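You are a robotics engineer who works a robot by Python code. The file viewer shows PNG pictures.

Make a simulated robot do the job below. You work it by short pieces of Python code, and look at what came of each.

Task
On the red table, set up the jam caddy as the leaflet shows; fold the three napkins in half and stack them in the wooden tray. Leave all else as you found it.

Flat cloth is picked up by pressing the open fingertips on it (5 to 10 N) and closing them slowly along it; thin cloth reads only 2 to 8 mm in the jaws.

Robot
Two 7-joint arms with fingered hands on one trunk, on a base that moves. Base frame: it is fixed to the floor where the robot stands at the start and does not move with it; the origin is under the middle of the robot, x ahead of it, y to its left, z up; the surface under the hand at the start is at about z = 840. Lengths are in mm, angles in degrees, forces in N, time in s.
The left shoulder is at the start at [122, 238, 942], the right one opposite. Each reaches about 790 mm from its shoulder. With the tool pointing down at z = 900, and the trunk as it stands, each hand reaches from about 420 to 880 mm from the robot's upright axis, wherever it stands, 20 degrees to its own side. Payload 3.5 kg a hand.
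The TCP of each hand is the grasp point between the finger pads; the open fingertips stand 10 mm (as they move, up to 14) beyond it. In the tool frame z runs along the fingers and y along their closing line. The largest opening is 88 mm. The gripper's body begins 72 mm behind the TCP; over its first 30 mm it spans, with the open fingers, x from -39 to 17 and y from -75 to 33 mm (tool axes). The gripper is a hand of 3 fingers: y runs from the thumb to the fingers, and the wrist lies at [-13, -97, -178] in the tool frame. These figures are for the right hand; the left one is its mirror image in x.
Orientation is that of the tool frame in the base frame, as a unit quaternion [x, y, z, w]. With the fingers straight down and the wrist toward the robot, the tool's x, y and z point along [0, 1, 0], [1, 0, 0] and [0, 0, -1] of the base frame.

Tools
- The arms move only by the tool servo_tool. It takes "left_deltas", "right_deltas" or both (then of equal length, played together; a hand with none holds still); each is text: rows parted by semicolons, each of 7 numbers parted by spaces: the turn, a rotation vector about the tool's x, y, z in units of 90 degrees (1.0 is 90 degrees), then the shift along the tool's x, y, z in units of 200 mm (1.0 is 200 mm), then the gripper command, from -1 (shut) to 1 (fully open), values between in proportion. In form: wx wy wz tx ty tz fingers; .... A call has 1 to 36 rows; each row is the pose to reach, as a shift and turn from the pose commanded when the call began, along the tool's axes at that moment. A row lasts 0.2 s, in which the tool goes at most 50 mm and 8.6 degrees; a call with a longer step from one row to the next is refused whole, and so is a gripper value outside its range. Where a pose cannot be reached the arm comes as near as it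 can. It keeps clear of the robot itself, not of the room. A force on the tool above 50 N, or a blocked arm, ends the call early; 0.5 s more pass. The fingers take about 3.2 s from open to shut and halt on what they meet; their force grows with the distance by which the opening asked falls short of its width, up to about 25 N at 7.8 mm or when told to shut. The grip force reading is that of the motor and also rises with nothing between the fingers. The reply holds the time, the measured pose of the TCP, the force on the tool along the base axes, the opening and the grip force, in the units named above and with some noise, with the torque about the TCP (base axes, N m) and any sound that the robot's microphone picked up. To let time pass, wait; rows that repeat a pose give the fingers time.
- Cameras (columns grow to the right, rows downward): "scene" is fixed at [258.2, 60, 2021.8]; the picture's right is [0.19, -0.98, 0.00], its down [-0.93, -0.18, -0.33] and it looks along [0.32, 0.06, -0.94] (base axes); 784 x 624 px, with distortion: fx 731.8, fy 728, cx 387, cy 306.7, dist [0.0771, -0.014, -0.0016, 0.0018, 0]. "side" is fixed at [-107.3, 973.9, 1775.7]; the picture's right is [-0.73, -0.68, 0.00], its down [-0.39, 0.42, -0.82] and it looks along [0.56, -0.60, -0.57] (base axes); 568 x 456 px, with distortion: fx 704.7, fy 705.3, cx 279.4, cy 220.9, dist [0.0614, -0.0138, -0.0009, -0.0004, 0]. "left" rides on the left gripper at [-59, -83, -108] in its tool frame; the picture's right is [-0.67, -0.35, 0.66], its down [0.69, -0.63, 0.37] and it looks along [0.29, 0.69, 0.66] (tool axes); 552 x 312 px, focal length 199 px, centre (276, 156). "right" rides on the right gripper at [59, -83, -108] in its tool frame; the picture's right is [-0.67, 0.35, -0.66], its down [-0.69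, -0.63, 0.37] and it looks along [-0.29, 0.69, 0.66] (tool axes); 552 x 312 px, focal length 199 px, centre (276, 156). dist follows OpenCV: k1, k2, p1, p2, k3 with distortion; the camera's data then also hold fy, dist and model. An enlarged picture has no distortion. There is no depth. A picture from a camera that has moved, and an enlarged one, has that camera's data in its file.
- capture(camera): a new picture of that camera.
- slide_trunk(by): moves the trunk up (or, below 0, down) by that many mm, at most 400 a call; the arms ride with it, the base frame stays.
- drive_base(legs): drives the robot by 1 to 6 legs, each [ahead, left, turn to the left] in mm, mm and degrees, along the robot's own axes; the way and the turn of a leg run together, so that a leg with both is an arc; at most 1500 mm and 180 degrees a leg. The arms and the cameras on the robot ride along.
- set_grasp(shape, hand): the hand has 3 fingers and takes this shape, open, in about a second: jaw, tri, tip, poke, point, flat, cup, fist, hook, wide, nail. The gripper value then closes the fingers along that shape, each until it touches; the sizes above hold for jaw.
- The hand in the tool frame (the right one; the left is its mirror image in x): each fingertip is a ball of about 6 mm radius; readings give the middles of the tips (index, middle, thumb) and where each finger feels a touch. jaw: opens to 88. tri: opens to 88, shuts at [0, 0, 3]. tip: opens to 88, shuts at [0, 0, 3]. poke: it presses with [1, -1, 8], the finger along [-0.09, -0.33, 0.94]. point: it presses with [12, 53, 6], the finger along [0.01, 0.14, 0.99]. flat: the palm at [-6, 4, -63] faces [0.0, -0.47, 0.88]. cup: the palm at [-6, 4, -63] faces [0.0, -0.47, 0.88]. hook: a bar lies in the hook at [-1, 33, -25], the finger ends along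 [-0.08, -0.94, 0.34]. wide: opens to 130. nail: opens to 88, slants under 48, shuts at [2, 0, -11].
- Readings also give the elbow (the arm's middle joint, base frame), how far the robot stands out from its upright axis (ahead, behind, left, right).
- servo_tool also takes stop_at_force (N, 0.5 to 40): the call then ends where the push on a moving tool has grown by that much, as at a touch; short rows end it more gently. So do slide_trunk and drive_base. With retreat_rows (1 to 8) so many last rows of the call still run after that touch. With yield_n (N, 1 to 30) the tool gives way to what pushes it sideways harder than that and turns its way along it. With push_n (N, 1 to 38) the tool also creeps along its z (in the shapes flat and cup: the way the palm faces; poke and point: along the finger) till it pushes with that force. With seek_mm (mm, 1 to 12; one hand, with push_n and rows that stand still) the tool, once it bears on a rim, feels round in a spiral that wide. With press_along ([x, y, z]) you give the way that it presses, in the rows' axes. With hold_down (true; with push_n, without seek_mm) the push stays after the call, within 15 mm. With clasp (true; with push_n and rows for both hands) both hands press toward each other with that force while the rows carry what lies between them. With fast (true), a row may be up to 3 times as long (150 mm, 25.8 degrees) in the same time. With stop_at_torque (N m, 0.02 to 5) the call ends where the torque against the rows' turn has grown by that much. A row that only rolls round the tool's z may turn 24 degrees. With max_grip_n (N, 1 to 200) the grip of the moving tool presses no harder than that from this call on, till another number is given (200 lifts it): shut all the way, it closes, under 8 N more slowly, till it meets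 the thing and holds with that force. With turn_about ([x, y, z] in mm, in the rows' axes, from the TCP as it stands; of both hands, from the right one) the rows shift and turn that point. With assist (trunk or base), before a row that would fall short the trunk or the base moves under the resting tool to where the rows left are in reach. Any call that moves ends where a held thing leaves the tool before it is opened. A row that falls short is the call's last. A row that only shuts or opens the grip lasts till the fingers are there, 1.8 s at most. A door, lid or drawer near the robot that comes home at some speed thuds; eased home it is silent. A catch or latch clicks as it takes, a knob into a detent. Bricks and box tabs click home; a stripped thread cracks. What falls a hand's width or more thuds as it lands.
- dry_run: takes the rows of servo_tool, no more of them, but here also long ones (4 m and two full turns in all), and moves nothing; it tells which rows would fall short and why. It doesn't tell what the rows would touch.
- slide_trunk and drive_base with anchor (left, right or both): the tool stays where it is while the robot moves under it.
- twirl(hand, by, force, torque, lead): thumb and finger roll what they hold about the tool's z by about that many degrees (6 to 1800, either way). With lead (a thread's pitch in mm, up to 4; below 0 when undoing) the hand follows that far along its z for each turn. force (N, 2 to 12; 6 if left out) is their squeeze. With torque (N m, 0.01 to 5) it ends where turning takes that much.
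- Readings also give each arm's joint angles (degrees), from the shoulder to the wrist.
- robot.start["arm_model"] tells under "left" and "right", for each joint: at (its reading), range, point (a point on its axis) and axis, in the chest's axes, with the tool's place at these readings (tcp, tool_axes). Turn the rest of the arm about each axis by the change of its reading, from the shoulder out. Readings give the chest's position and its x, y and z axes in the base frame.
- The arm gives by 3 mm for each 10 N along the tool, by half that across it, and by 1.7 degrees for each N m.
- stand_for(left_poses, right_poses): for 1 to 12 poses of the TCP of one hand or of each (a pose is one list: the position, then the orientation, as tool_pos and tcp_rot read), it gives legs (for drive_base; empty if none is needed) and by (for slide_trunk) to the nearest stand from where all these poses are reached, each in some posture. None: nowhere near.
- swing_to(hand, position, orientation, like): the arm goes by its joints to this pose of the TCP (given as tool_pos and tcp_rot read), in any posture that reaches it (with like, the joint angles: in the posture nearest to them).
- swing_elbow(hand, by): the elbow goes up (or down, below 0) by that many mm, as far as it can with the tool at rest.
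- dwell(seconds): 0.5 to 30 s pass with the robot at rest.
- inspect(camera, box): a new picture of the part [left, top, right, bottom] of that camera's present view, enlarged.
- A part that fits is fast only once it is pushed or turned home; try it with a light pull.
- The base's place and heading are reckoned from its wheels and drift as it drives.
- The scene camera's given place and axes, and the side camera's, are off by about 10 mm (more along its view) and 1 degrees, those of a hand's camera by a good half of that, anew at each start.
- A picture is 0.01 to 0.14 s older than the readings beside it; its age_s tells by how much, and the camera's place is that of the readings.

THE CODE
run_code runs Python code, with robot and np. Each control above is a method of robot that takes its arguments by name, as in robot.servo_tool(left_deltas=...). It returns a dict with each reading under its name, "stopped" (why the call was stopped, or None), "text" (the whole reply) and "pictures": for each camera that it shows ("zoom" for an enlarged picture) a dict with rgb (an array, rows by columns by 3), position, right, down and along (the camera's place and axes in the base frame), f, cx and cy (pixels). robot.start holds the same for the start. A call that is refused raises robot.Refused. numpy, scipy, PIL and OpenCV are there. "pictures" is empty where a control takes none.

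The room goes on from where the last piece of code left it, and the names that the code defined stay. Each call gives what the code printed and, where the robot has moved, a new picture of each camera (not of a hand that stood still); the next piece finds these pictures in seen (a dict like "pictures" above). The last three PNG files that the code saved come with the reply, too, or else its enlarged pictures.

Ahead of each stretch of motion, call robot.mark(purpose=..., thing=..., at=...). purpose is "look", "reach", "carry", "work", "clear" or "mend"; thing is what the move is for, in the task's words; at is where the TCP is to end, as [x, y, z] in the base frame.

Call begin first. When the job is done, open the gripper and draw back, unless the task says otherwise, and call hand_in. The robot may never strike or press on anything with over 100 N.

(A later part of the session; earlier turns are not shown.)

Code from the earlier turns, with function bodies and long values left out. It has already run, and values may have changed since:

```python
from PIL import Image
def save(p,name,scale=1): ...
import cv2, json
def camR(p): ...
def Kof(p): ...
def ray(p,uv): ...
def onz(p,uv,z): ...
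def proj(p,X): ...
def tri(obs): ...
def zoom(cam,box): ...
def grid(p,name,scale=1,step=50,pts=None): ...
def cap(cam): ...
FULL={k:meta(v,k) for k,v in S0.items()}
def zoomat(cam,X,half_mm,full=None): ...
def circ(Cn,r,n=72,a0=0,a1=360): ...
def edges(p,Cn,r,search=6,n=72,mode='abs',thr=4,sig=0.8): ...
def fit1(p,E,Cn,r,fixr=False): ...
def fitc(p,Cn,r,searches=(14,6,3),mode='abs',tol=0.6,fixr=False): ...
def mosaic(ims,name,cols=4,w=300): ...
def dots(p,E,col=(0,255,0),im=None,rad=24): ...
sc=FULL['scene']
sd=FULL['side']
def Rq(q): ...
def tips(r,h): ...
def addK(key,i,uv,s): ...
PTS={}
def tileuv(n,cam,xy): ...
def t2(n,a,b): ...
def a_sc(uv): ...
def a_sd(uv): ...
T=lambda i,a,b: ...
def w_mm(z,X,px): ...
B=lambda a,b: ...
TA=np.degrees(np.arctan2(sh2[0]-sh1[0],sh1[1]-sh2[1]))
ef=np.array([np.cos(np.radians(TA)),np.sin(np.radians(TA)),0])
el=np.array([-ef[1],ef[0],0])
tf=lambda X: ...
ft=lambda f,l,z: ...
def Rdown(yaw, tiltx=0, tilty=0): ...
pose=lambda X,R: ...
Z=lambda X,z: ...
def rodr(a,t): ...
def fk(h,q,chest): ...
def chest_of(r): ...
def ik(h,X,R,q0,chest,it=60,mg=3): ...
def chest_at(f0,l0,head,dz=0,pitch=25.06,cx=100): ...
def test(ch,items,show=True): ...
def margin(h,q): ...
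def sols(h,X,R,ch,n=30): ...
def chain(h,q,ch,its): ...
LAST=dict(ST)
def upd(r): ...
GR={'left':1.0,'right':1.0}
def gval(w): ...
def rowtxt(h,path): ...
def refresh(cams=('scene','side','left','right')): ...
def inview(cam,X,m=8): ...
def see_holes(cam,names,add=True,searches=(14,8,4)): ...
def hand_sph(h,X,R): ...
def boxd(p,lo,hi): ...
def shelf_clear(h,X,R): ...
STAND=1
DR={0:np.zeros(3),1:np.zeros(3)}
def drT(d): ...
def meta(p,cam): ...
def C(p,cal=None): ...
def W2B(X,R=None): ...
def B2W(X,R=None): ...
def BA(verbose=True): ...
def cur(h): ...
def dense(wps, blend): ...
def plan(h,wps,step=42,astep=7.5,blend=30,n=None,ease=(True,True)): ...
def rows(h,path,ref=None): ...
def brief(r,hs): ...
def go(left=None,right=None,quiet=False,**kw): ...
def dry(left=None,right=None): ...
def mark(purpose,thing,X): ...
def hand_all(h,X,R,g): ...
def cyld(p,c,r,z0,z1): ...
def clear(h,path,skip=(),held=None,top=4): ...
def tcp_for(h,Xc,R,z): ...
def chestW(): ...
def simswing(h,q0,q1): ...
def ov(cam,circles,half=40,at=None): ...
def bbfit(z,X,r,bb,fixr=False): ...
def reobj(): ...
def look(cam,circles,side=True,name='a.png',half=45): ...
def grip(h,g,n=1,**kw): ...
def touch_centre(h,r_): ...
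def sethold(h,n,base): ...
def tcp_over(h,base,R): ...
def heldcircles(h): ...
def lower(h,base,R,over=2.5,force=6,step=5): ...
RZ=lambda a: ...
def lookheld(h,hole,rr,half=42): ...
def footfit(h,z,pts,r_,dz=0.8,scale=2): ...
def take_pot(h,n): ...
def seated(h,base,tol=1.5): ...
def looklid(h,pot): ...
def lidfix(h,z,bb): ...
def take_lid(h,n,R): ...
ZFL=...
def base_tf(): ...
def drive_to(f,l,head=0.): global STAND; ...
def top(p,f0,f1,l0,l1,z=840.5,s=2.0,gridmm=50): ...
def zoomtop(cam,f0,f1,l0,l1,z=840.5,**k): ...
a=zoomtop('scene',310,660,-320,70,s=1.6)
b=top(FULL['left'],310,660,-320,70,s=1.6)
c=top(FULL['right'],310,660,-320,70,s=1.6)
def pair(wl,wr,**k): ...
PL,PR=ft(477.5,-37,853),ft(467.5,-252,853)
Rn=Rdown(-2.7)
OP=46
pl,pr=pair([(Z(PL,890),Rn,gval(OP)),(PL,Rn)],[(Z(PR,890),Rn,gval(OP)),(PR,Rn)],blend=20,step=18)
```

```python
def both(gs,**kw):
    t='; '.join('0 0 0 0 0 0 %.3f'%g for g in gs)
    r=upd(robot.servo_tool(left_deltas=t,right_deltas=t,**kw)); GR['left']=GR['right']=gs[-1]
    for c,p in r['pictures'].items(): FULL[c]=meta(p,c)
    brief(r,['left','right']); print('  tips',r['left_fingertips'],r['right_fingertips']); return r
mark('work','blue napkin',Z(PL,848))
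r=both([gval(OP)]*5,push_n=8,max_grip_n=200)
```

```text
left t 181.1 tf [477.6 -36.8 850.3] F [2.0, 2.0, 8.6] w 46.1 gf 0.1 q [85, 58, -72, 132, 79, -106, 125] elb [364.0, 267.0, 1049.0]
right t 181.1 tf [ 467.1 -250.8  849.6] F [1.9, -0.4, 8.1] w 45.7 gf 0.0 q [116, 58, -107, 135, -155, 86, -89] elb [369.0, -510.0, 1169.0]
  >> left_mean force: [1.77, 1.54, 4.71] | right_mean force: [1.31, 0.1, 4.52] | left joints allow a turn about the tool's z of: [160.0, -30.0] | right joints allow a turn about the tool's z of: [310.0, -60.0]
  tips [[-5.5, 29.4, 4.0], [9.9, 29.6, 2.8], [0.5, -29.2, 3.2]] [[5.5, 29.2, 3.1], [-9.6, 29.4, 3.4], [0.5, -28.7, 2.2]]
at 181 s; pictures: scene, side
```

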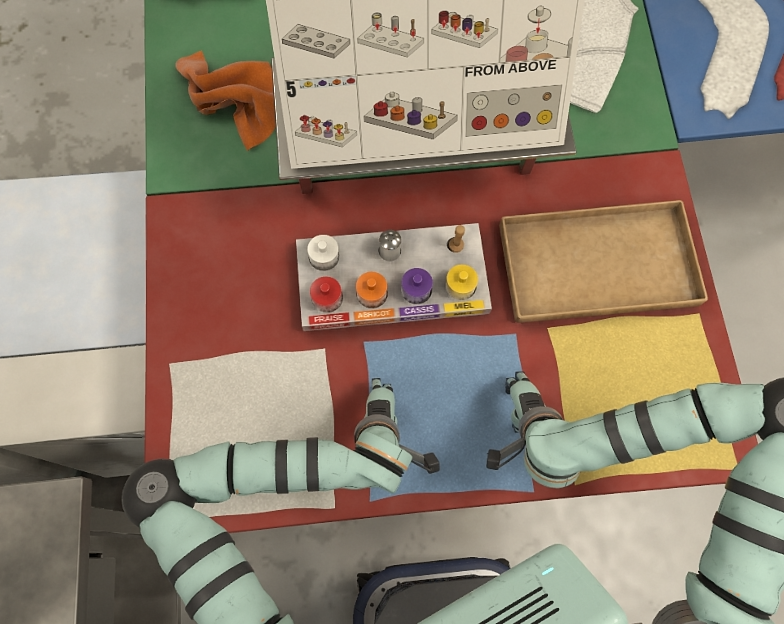

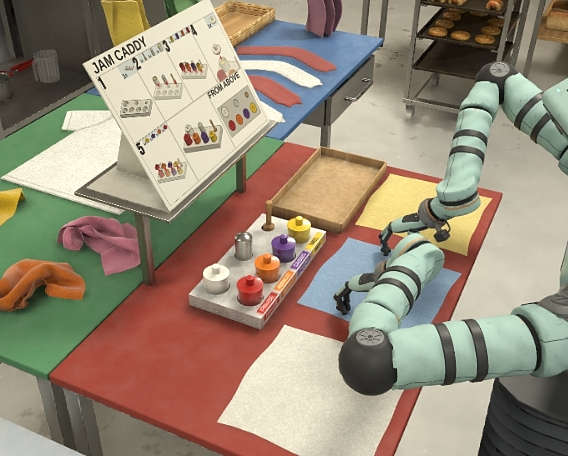

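```python
gs=[gval(w) for w in np.arange(OP-4,5,-4)]+[-1,-1]
r=both(gs,push_n=8)
refresh()
a=zoomtop('scene',310,660,-320,70,s=1.6); Image.fromarray(a).save('a.png')
b=zoomat('left',Z(PL,850),70)['rgb']; c=zoomat('right',Z(PR,850),70)['rgb']; Image.fromarray(np.hstack([b,c])).save('b.png')
Image.fromarray(zoomat('side',Z((PL+PR)/2,850),130)['rgb']).save('c.png')
```

```text
left t 185.1 tf [479.1 -37.  848.7] F [0.2, 0.9, -0.2] w 9.4 gf 21.4 q [85, 58, -72, 132, 79, -106, 125] elb [365.0, 265.0, 1048.0]
right t 185.1 tf [ 467.1 -250.5  848.8] F [0.6, 0.7, 0.2] w 8.6 gf 21.0 q [116, 58, -107, 135, -155, 86, -89] elb [369.0, -510.0, 1169.0]
STOPPED stopped in row 9 (left hand): the held thing left the tool; the commanded pose is now the measured one
  >> left_mean force: [2.88, 1.59, 7.33] | right_mean force: [1.77, 0.37, 7.53] | left joints allow a turn about the tool's z of: [170.0, -30.0] | right joints allow a turn about the tool's z of: [310.0, -60.0] | stopped in row 9 (left hand): the held thing left the tool; the commanded pose is now the measured one
  tips [[-4.8, 8.0, 1.2], [9.0, 8.4, 1.5], [-0.3, 1.3, -1.2]] [[3.6, 7.1, 2.8], [-8.7, 7.1, 1.5], [1.3, 2.8, -3.3]]
at 185 s; pictures: scene, right, left, side, a.png, b.png, c.png
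```

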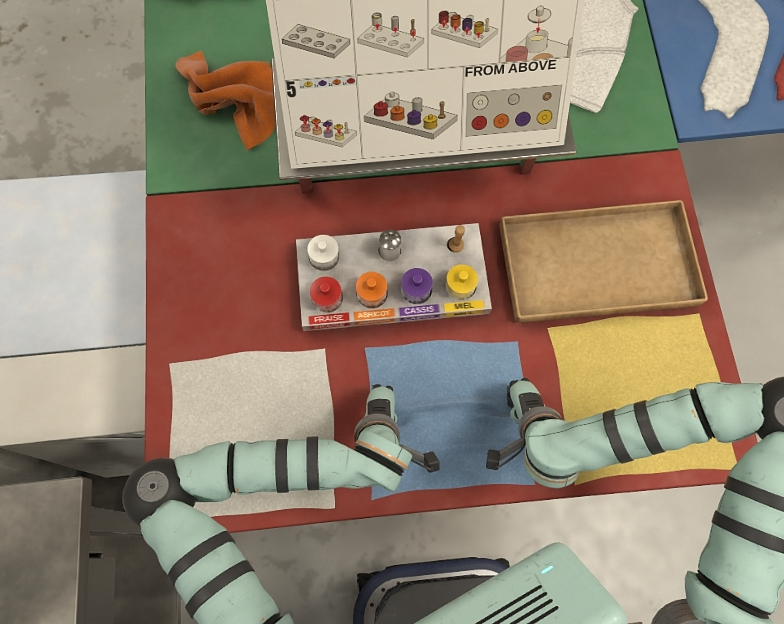

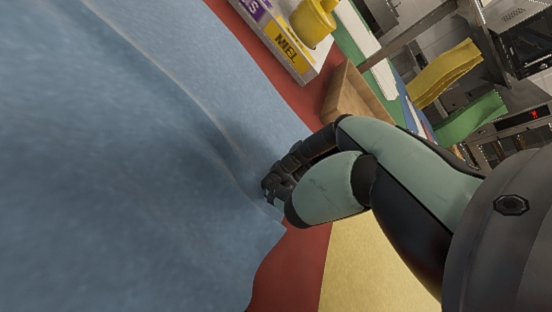

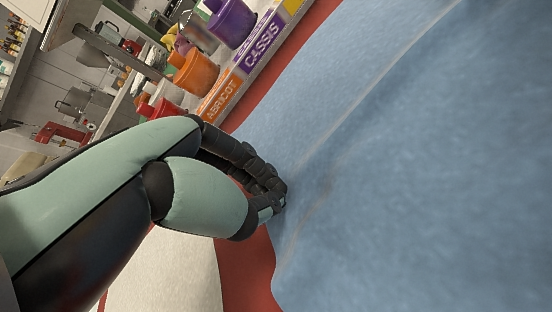

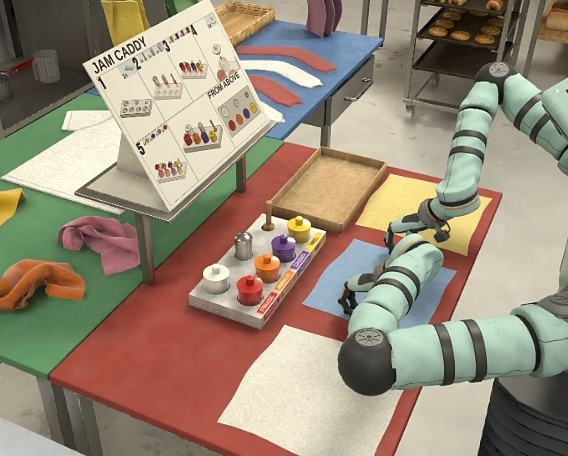

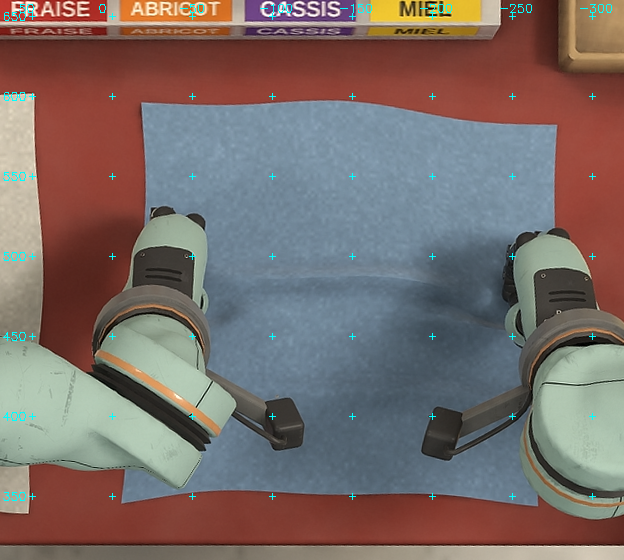

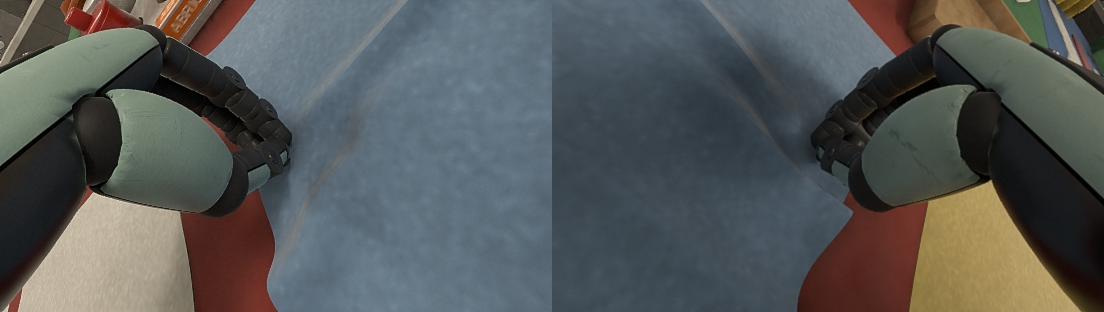

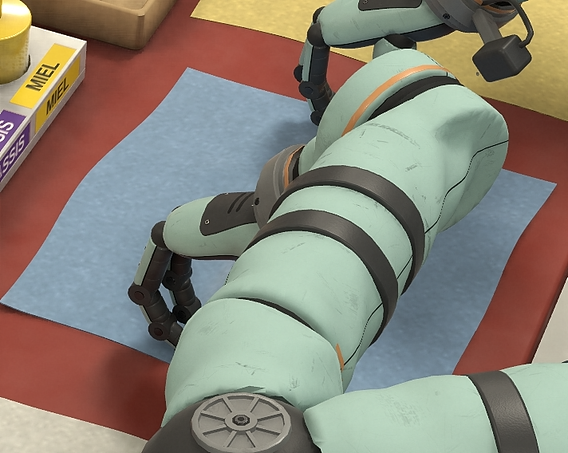

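```python
print(r['text'])
b=zoomat('left',Z(PL,848),22)['rgb']; c=zoomat('right',Z(PR,848),22)['rgb']
br=lambda im:(255*(im/255.)**0.6).astype(np.uint8)
Image.fromarray(br(np.vstack([b,c]))).resize((1104,1248),Image.LANCZOS).save('a.png')
Image.fromarray(np.hstack([zoomat('side',Z(PL,850),30)['rgb'],zoomat('side',Z(PR,850),30)['rgb']])).save('b.png')
```

```text
clock: 185.1
left_tool_pos: [470.2, 105.0, 848.7]
left_tcp_rot: [0.615, 0.789, 0.002, 0.0]
left_wrist_force: [0.2, 0.9, -0.2]
left_mean force: [2.88, 1.59, 7.33]
left_moment: [-0.14, 0.03, 0.03]
left_gripper_width: 9.4
left_gripper_force: 21.4
left_shape: jaw
left_fingertips: [[-4.8, 8.0, 1.2], [9.0, 8.4, 1.5], [-0.3, 1.3, -1.2]]
left_joint angles: [85.4, 57.8, -72.0, 132.2, 78.8, -105.9, 125.2]
left_elbow: [271.0, 361.0, 1048.0]
right_tool_pos: [521.1, -102.6, 848.8]
right_tcp_rot: [0.614, 0.789, 0.001, 0.0]
right_wrist_force: [0.6, 0.7, 0.2]
right_mean force: [1.77, 0.37, 7.53]
right_moment: [-0.06, 0.1, 0.09]
right_gripper_width: 8.6
right_gripper_force: 21.0
right_shape: jaw
right_fingertips: [[3.6, 7.1, 2.8], [-8.7, 7.1, 1.5], [1.3, 2.8, -3.3]]
right_joint angles: [116.5, 58.2, -106.8, 134.9, -154.9, 86.5, -89.1]
right_elbow: [503.0, -379.0, 1169.0]
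left joints allow a turn about the tool's z of: [170.0, -30.0]
right joints allow a turn about the tool's z of: [310.0, -60.0]
trunk travel left (down, up): [-148.0, 306.0]
robot x, y, heading: [52.5, -124.4, 17.1]
stands out: [520.0, 260.0, 470.0, 440.0]
chest position: [95.9, -116.4, 1064.9]
chest axes: [[0.926, 0.2842, -0.2485], [-0.2934, 0.956, -0.0002], [0.2375, 0.0731, 0.9686]]
stopped in row 9 (left hand): the held thing left the tool; the commanded pose is now the measured one
at 185 s; pictures: a.png, b.png
```

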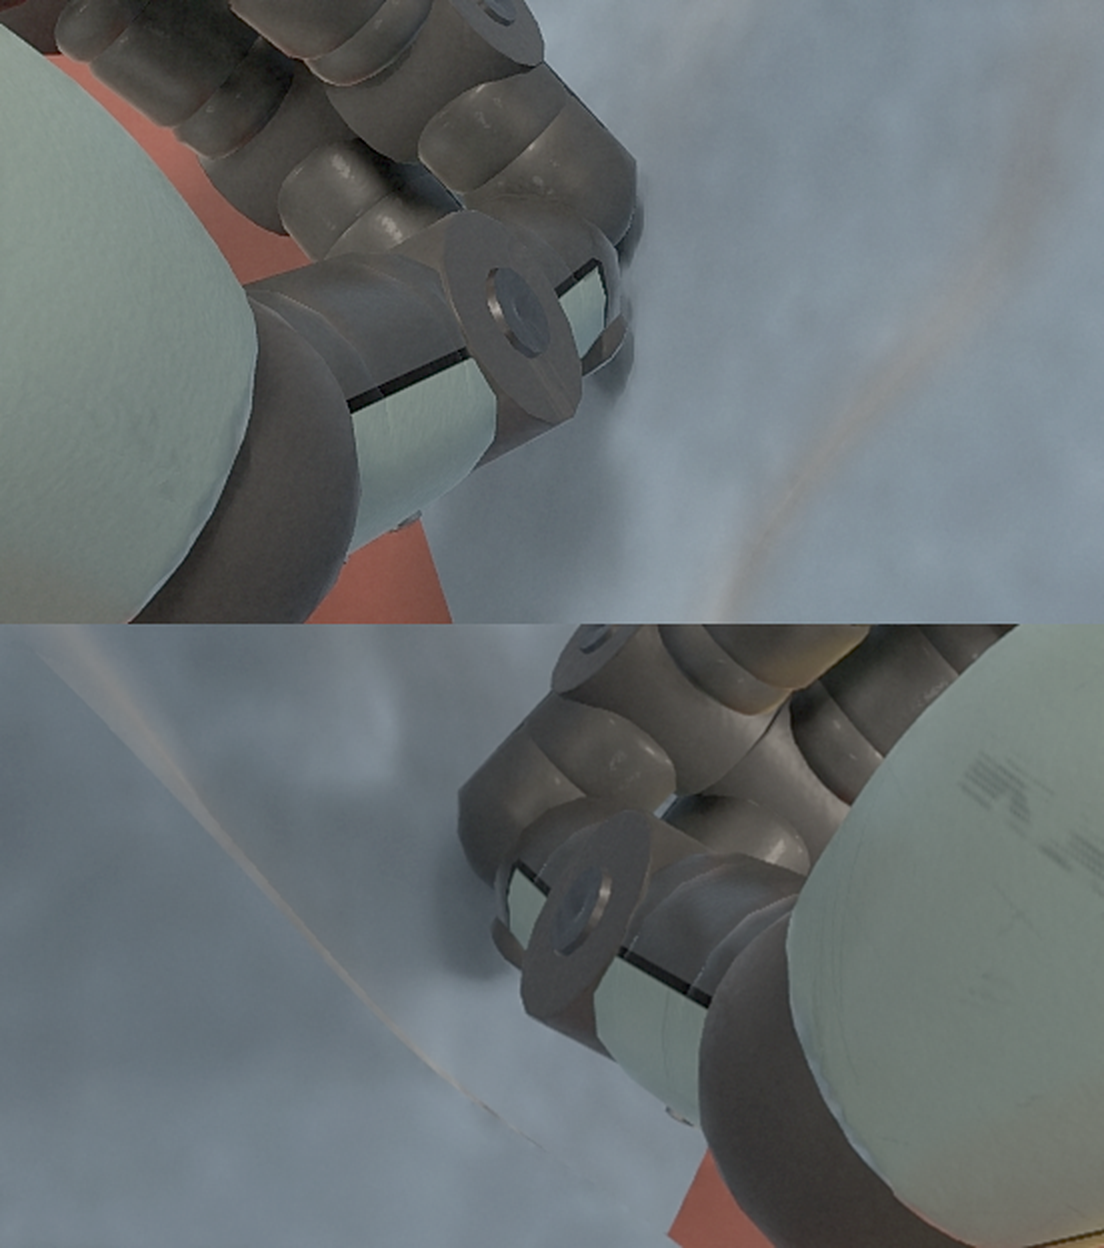

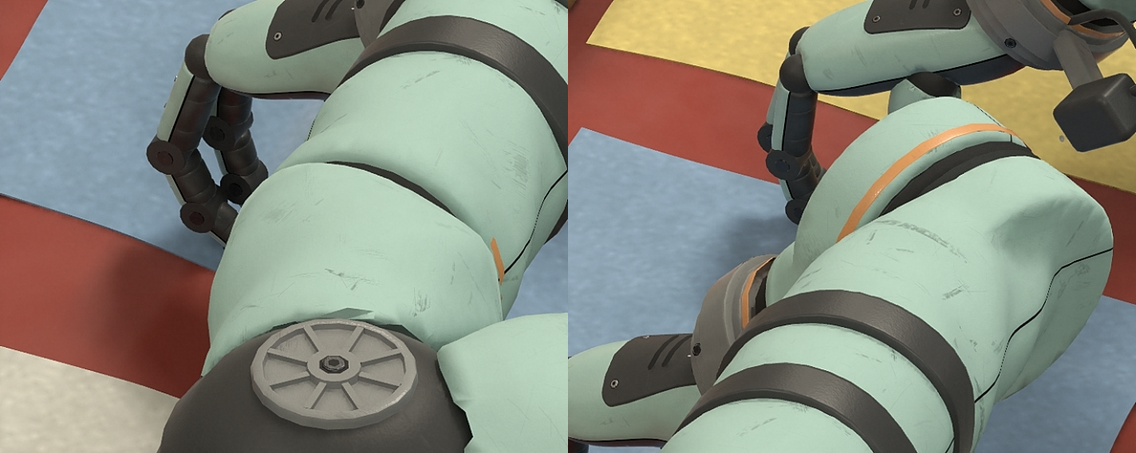

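```python
GR['left']=GR['right']=gval(10)
mark('mend','blue napkin',Z(PL,866))
XL,_=cur('left');XR,_=cur('right')
go([(XL+[0,0,6],Rn,gval(10)),(XL+[0,0,13],Rn,gval(10)),(XL+[0,0,17],Rn,gval(10))],[(XR+[0,0,6],Rn,gval(10)),(XR+[0,0,13],Rn,gval(10)),(XR+[0,0,17],Rn,gval(10))])
print(LAST['left_fingertips'],LAST['right_fingertips'])
def napview(f0,f1,l0,l1,half=70):
    refresh()
    a=zoomtop('scene',f0,f1,l0,l1,s=1.6); Image.fromarray(a).save('a.png')
    b=zoomat('left',cur('left')[0]-[0,0,15],half)['rgb']; c=zoomat('right',cur('right')[0]-[0,0,15],half)['rgb']; Image.fromarray(br(np.hstack([b,c]))).resize((1656,468),Image.LANCZOS).save('b.png')
napview(310,660,-320,70)
```

```text
left t 186.2 tf [478.8 -37.1 865.1] F [2.5, 2.0, -0.8] w 9.7 gf 0.0 q [88, 59, -71, 133, 82, -107, 125] elb [365.0, 266.0, 1060.0]
right t 186.2 tf [ 467.2 -250.5  865.6] F [0.7, 0.0, -1.0] w 9.4 gf 0.0 q [119, 60, -106, 135, -152, 86, -91] elb [363.0, -513.0, 1180.0]
  >> left joints allow a turn about the tool's z of: [160.0, -30.0] | right joints allow a turn about the tool's z of: [310.0, -60.0]
   err left [-0.2 -0.1 -0.6] 0.39
   err right [ 0.1  0.  -0.2] 0.19
[[-4.9, 11.4, 3.7], [8.8, 10.0, 2.6], [-0.8, -11.7, 2.7]] [[5.5, 10.7, 4.6], [-9.4, 11.2, 4.0], [0.3, -11.9, 1.9]]
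at 186 s; pictures: scene, right, left, side, a.png, b.png
```

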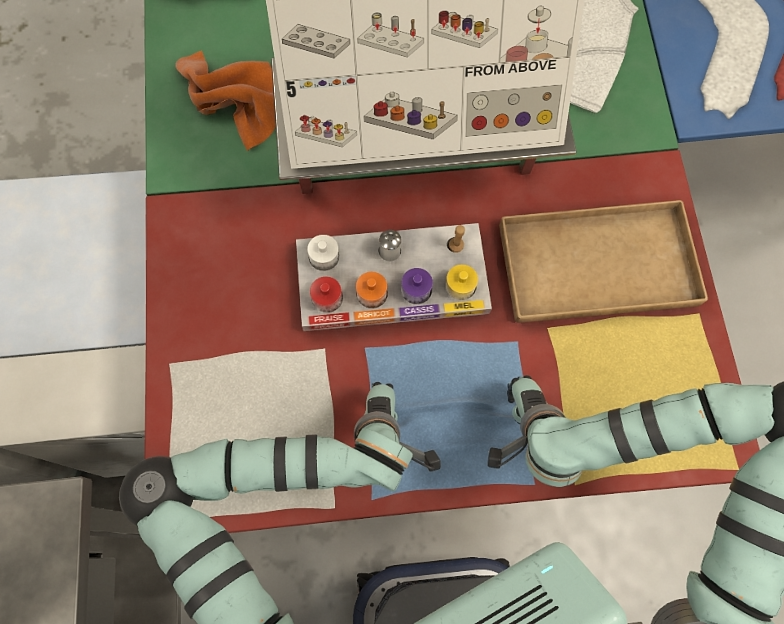

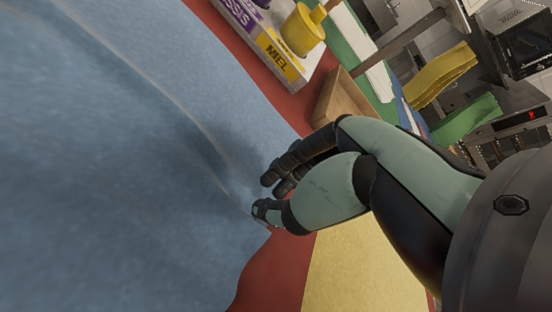

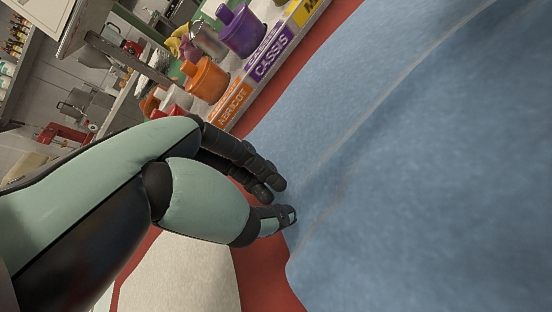

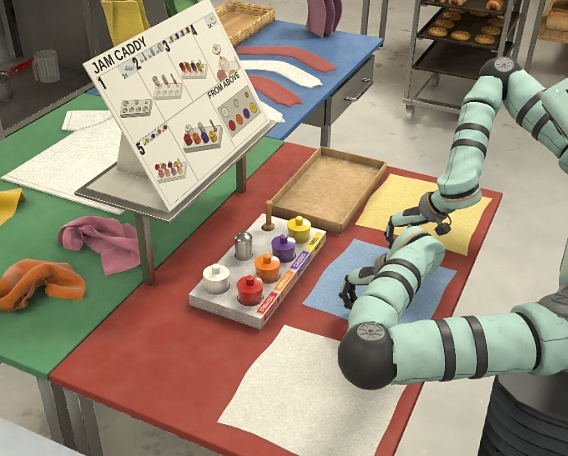

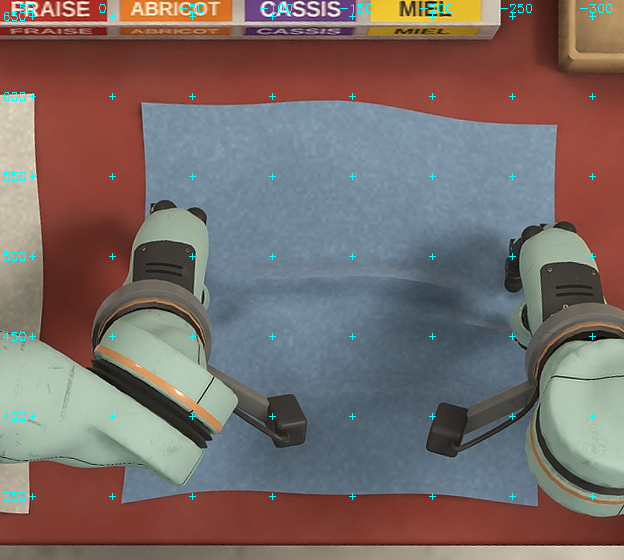

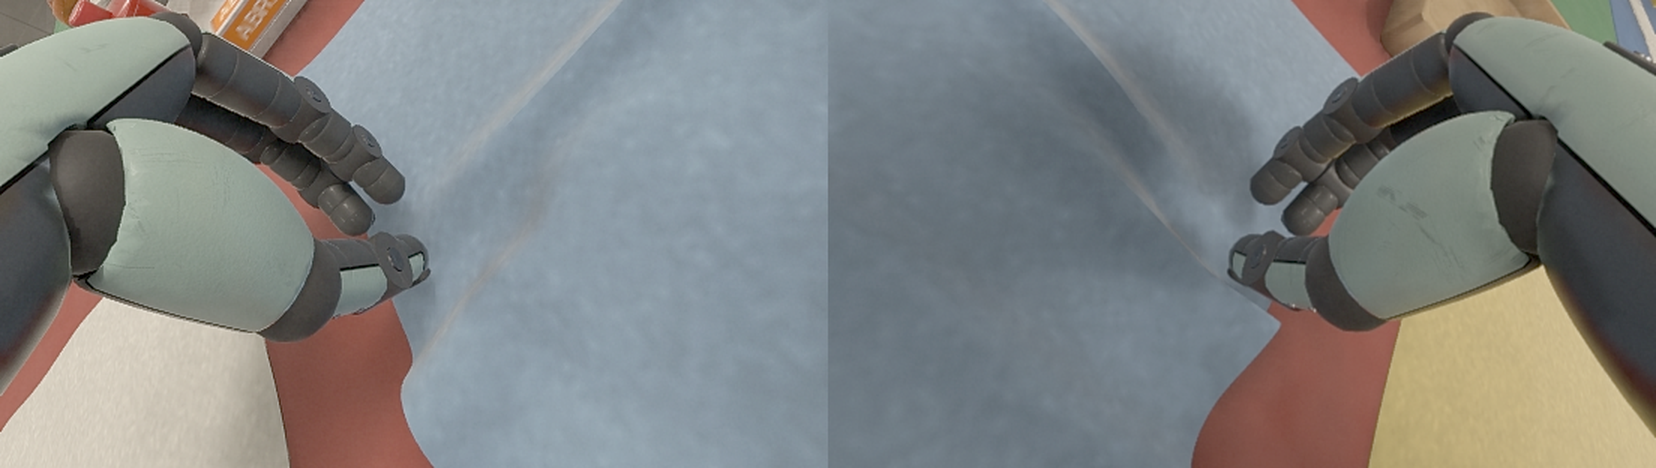

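```python
zr=zoomat('right',ft(455,-272,850),45); zl=zoomat('left',ft(455,-14,850),45)
zs=zoomat('side',ft(455,-272,850),60); zs2=zoomat('side',ft(455,-14,850),60)
def curve(z,l,im=None):
    im=br(z['rgb']).copy()
    for zz,col in ((841,(0,255,0)),(851,(255,255,0)),(861,(255,128,0))):
        for f in range(380,531,10):
            uv=proj(C(z),ft(f,l(f),zz)); dots(z,uv,col=col,im=im,rad=20 if f%50 else 45)
    return im
lr=lambda f:np.interp(f,[380,400,450,500,530],[-265,-267,-275,-277,-276]); ll=lambda f:np.interp(f,[380,400,450,500,530],[-7,-8,-11,-16,-19])
Image.fromarray(np.vstack([curve(zl,ll),curve(zr,lr)])).resize((1104,1248),Image.LANCZOS).save('a.png')
Image.fromarray(np.hstack([zs['rgb'],zs2['rgb']])).save('b.png')
Image.fromarray(np.hstack([br(FULL['left']['rgb']),br(FULL['right']['rgb'])])).resize((1656,468),Image.LANCZOS).save('c.png')
```

```text
at 186 s; pictures: a.png, b.png, c.png
```

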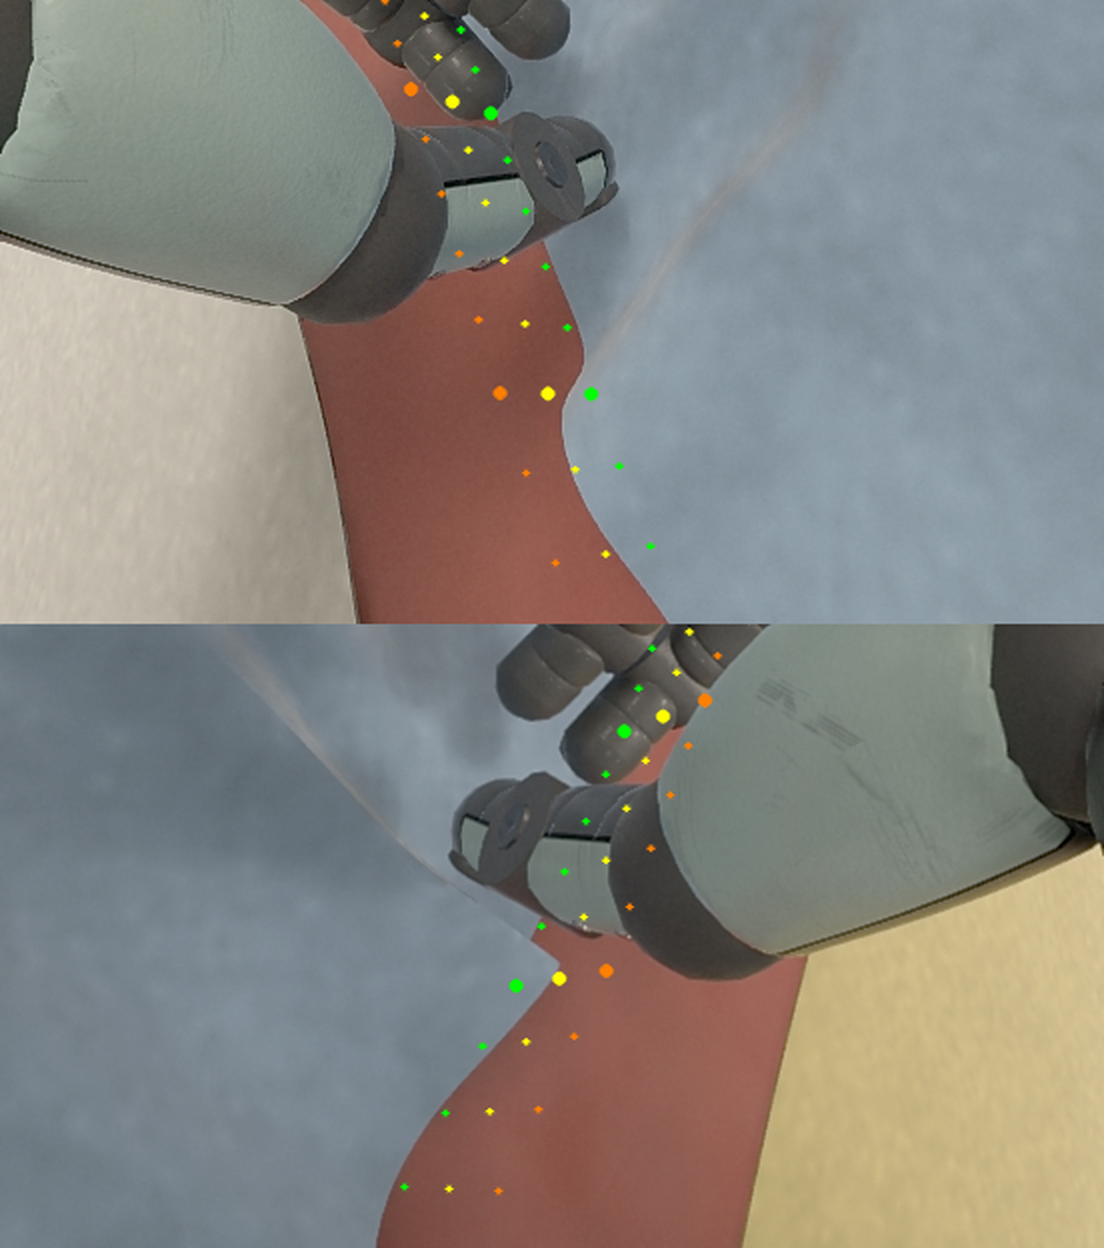

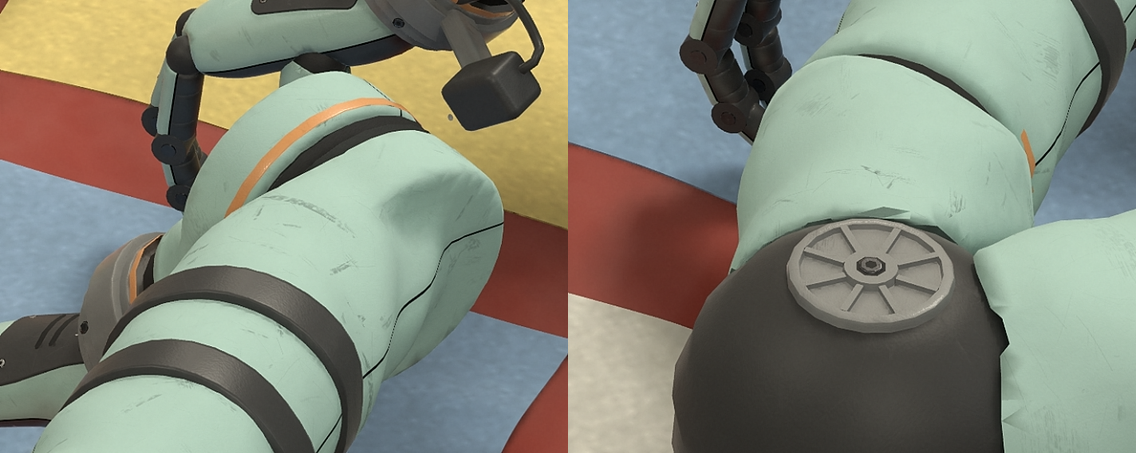

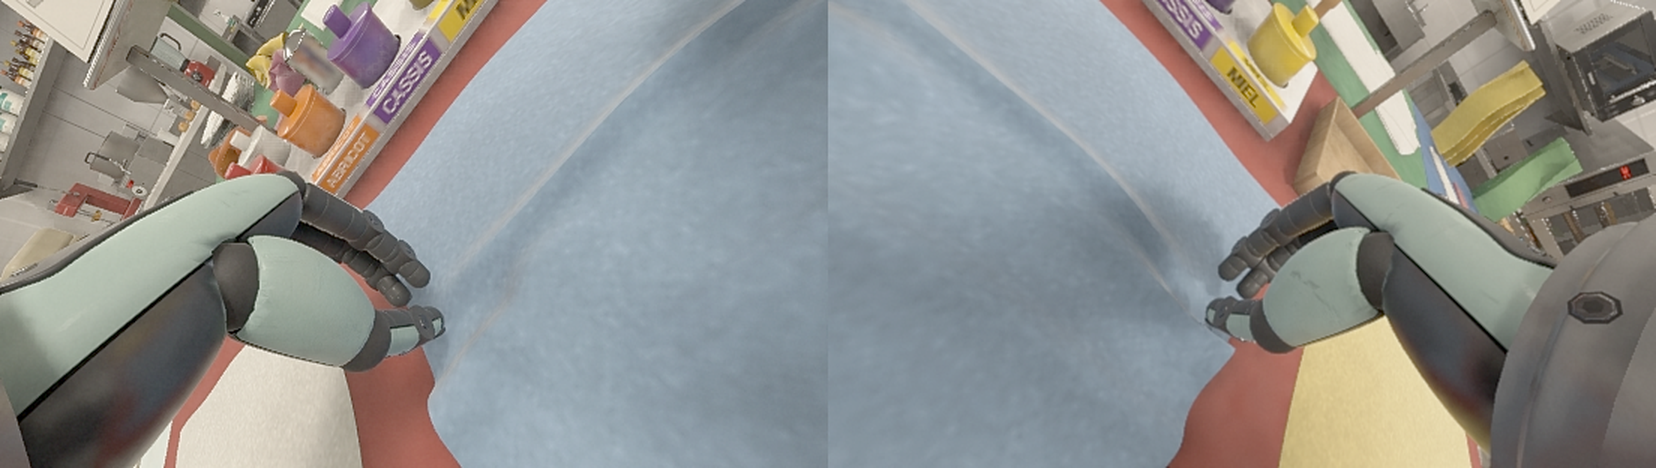

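```python
Rn=Rdown(-2.7,-2.0)
PL,PR=ft(473,-37,853),ft(464.5,-252,853)
mark('mend','blue napkin',PL)
XL,_=cur('left');XR,_=cur('right')
def stage(P,X): return [(Z(P,X[2]),Rn,gval(45)),(Z(P,X[2]),Rn,1.0),(Z(P,859),Rn,1.0),(P,Rn,1.0),(P,Rn,1.0)]
go(stage(PL,XL),stage(PR,XR)); M0={h:np.array(LAST[h+'_moment']) for h in ('left','right')}; F0={h:np.array(LAST[h+'_wrist_force']) for h in M0}
print(LAST['left_fingertips'],LAST['right_fingertips'])
def loads():
    for h in M0:
        dM=np.array(LAST[h+'_moment'])-M0[h]; dF=np.array(LAST[h+'_wrist_force'])-F0[h]
        print(h,'dF',tf(dF),'dM',np.round(tf(dM),2).tolist(),'centre of push ahead of TCP',round(-tf(dM)[1]/max(dF[2],0.5)*1000,1))
r=both([1.0]*6,push_n=9); loads()
```

```text
left t 188.6 tf [473.6 -37.2 852.9] F [1.9, 0.5, 1.5] w 79.9 gf 0.1 q [86, 58, -72, 134, 78, -108, 128] elb [364.0, 266.0, 1050.0]
right t 188.6 tf [ 464.8 -252.2  852.8] F [0.9, 0.9, 2.3] w 79.9 gf 0.0 q [117, 58, -108, 137, -158, 88, -88] elb [368.0, -510.0, 1173.0]
  >> left joints allow a turn about the tool's z of: [170.0, -30.0] | right joints allow a turn about the tool's z of: [310.0, -60.0]
   err left [ 0.6 -0.1 -0.1] 0.34
   err right [ 0.3 -0.1 -0.2] 0.23
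[[-5.4, 49.8, 1.0], [10.4, 50.3, 3.0], [-0.2, -50.0, 0.7]] [[4.6, 48.5, 1.7], [-9.5, 49.9, 3.0], [0.2, -51.5, 1.4]]
left t 190.4 tf [473.5 -37.2 849.2] F [3.7, 1.8, 11.4] w 81.4 gf 0.0 q [85, 58, -73, 134, 78, -107, 128] elb [364.0, 267.0, 1047.0]
right t 190.4 tf [ 464.6 -252.   847.9] F [1.8, 0.8, 8.1] w 78.8 gf 0.1 q [116, 58, -108, 136, -158, 88, -88] elb [370.0, -509.0, 1169.0]
  >> left_mean force: [2.64, 1.11, 5.78] | right_mean force: [1.22, 1.39, 4.6] | left joints allow a turn about the tool's z of: [180.0, -30.0] | right joints allow a turn about the tool's z of: [310.0, -60.0]
  tips [[-5.4, 49.8, 1.0], [10.4, 50.3, 3.0], [-0.2, -50.0, 0.7]] [[4.6, 48.5, 1.7], [-9.5, 49.9, 3.0], [0.2, -51.5, 1.4]]
left dF [2.1 0.7 9.9] dM [-0.1, 0.36, -0.09] centre of push ahead of TCP -35.9
right dF [ 0.8 -0.4  5.8] dM [0.1, 0.24, -0.08] centre of push ahead of TCP -41.8
at 190 s; pictures: scene, right, left, side
```

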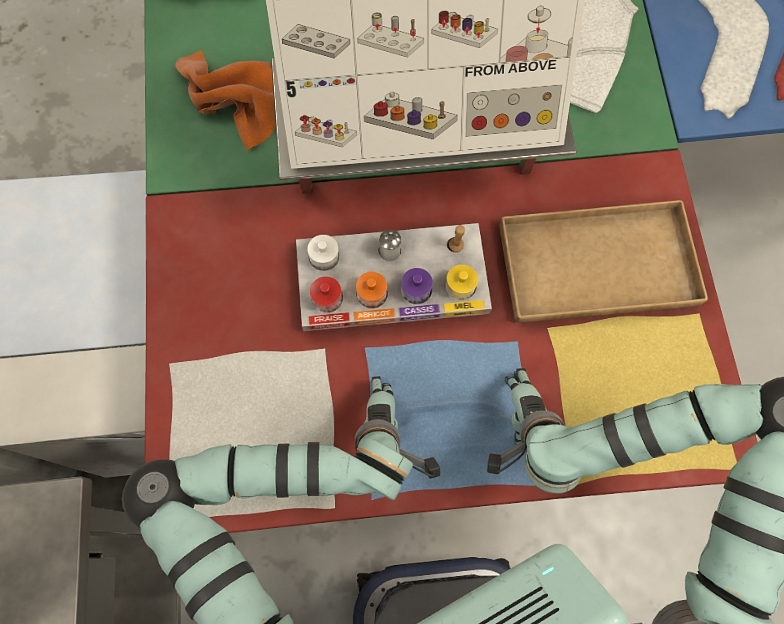

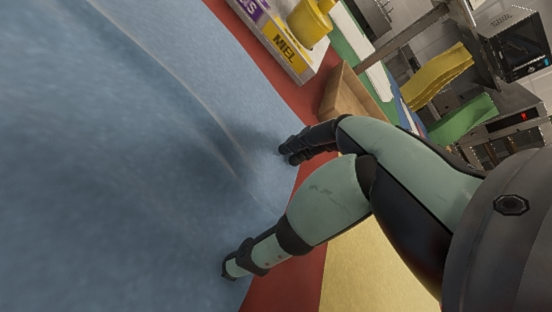

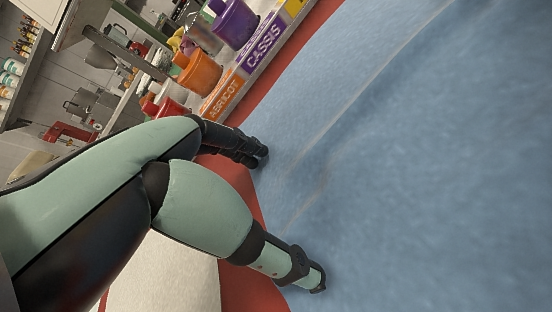

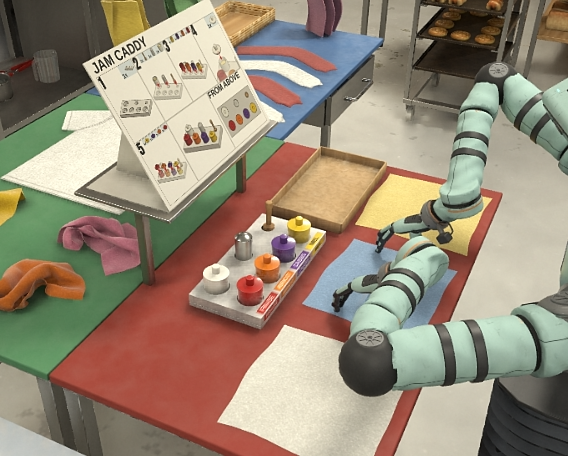

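```python
def both2(ws,tl=0.,tr=0.,**kw):
    # rows that only close, with a small turn about the tool's x (degrees) from the first row on
    mk=lambda t:'; '.join('%.5f 0 0 0 0 0 %.3f'%(t/90,gval(w)) for w in ws)
    r=upd(robot.servo_tool(left_deltas=mk(tl),right_deltas=mk(tr),**kw)); GR['left']=GR['right']=gval(ws[-1])
    for c,p in r['pictures'].items(): FULL[c]=meta(p,c)
    brief(r,['left','right']); print('  tips',r['left_fingertips'],r['right_fingertips']); loads(); return r
mark('work','blue napkin',Z(PL,849))
r=both2([88,88,84,80,76,72,68,64,60],0.9,1.0,push_n=9)
napview(310,660,-320,70)
```

```text
left t 203.3 tf [474.4 -37.  850.4] F [0.8, 1.3, -0.3] w 69.1 gf 0.1 q [85, 58, -72, 134, 78, -107, 128] elb [364.0, 267.0, 1049.0]
right t 203.3 tf [ 462.6 -251.6  850.1] F [0.4, 0.2, -0.4] w 66.6 gf 0.2 q [117, 58, -107, 136, -156, 87, -89] elb [368.0, -511.0, 1170.0]
STOPPED stopped in row 8 (right hand): the held thing left the tool; the commanded pose is now the measured one
  >> left_mean force: [0.82, 0.93, 8.53] | right_mean force: [-0.66, 0.76, 8.5] | left joints allow a turn about the tool's z of: [170.0, -30.0] | right joints allow a turn about the tool's z of: [310.0, -60.0] | stopped in row 8 (right hand): the held thing left the tool; the commanded pose is now the measured one
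  tips [[-5.4, 37.7, 4.2], [9.6, 38.8, 3.4], [-0.1, -49.9, 0.6]] [[4.5, 37.7, 3.0], [-8.9, 38.2, 3.4], [-0.2, -45.7, 1.0]]
left dF [-0.8  1.1 -1.8] dM [-0.04, -0.16, -0.19] centre of push ahead of TCP 311.7
right dF [-0.7 -0.5 -2.7] dM [0.14, -0.12, 0.01] centre of push ahead of TCP 233.8
at 204 s; pictures: scene, right, left, side, a.png, b.png
```

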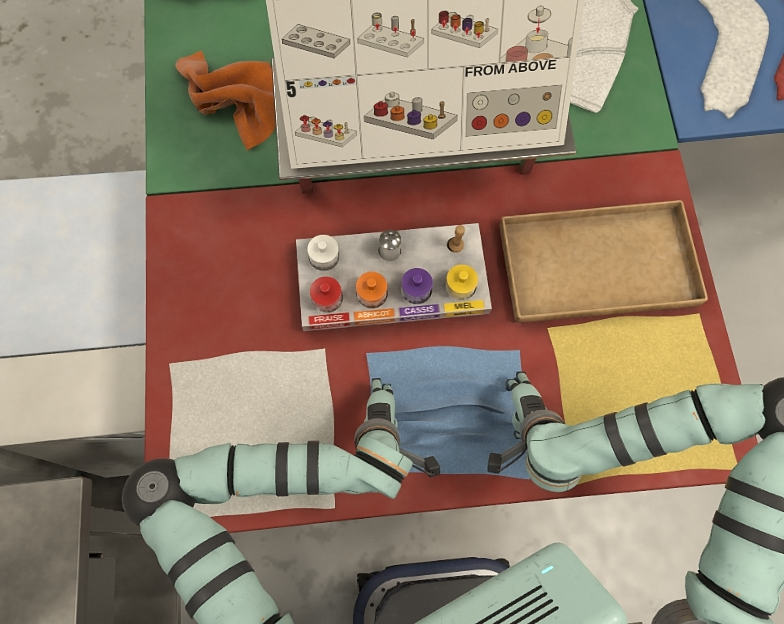

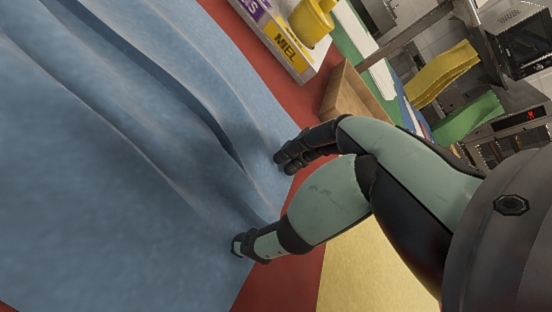

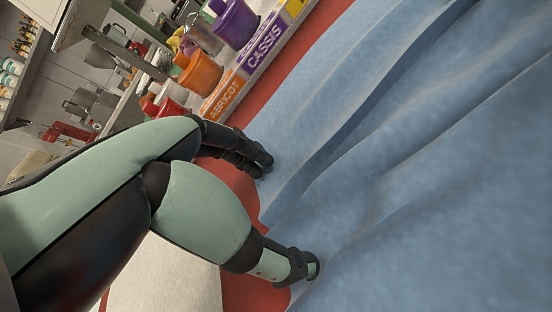

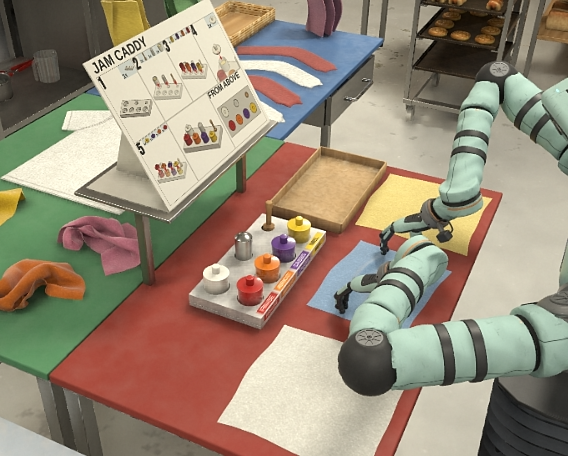

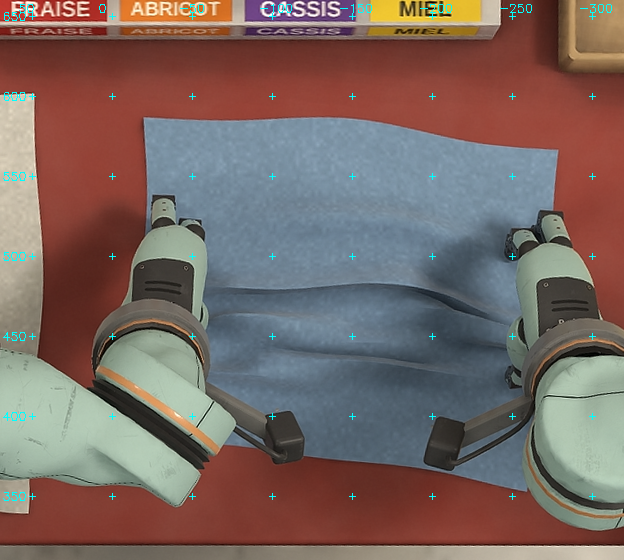

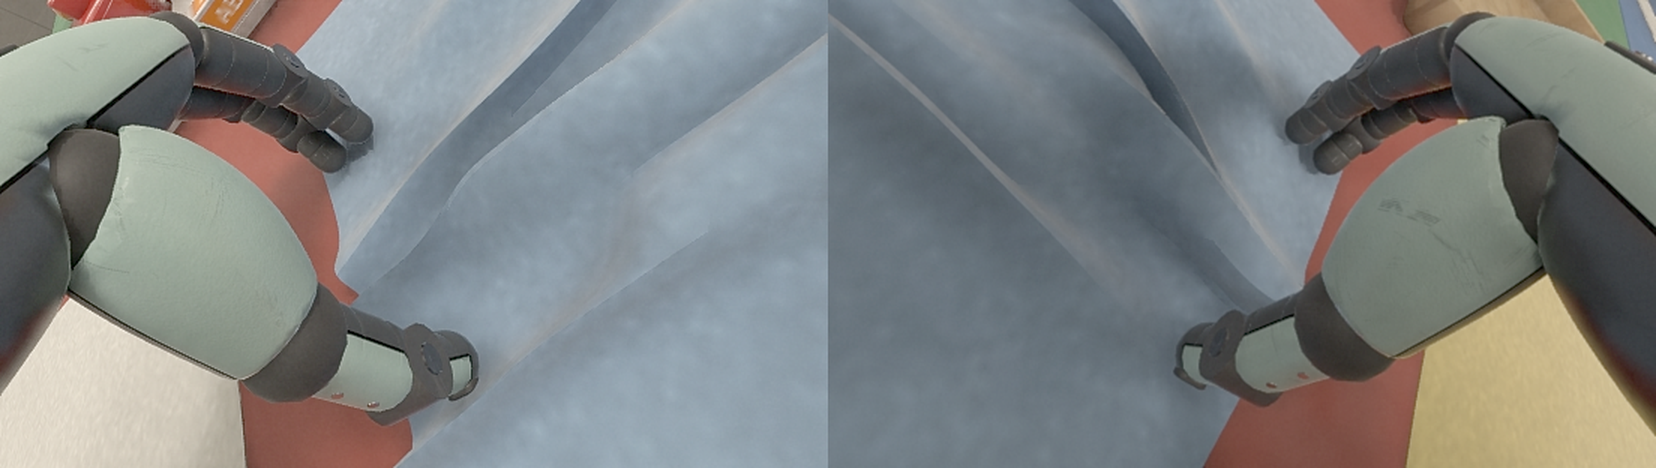

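```python
zl=zoomat('left',ft(470,-30,850),45); zr=zoomat('right',ft(460,-255,850),45)
Image.fromarray(np.vstack([br(zl['rgb']),br(zr['rgb'])])).resize((1104,1248),Image.LANCZOS).save('a.png')
zs=zoomat('scene',ft(465,-145,850),105); Image.fromarray(br(zs['rgb'])).resize((1176,945),Image.LANCZOS).save('b.png')
zL2=zoomat('left',ft(465,-200,850),90); zR2=zoomat('right',ft(475,-80,850),90)
Image.fromarray(np.vstack([br(zL2['rgb']),br(zR2['rgb'])])).resize((1104,1248),Image.LANCZOS).save('c.png')
```

```text
at 205 s; pictures: a.png, b.png, c.png
```

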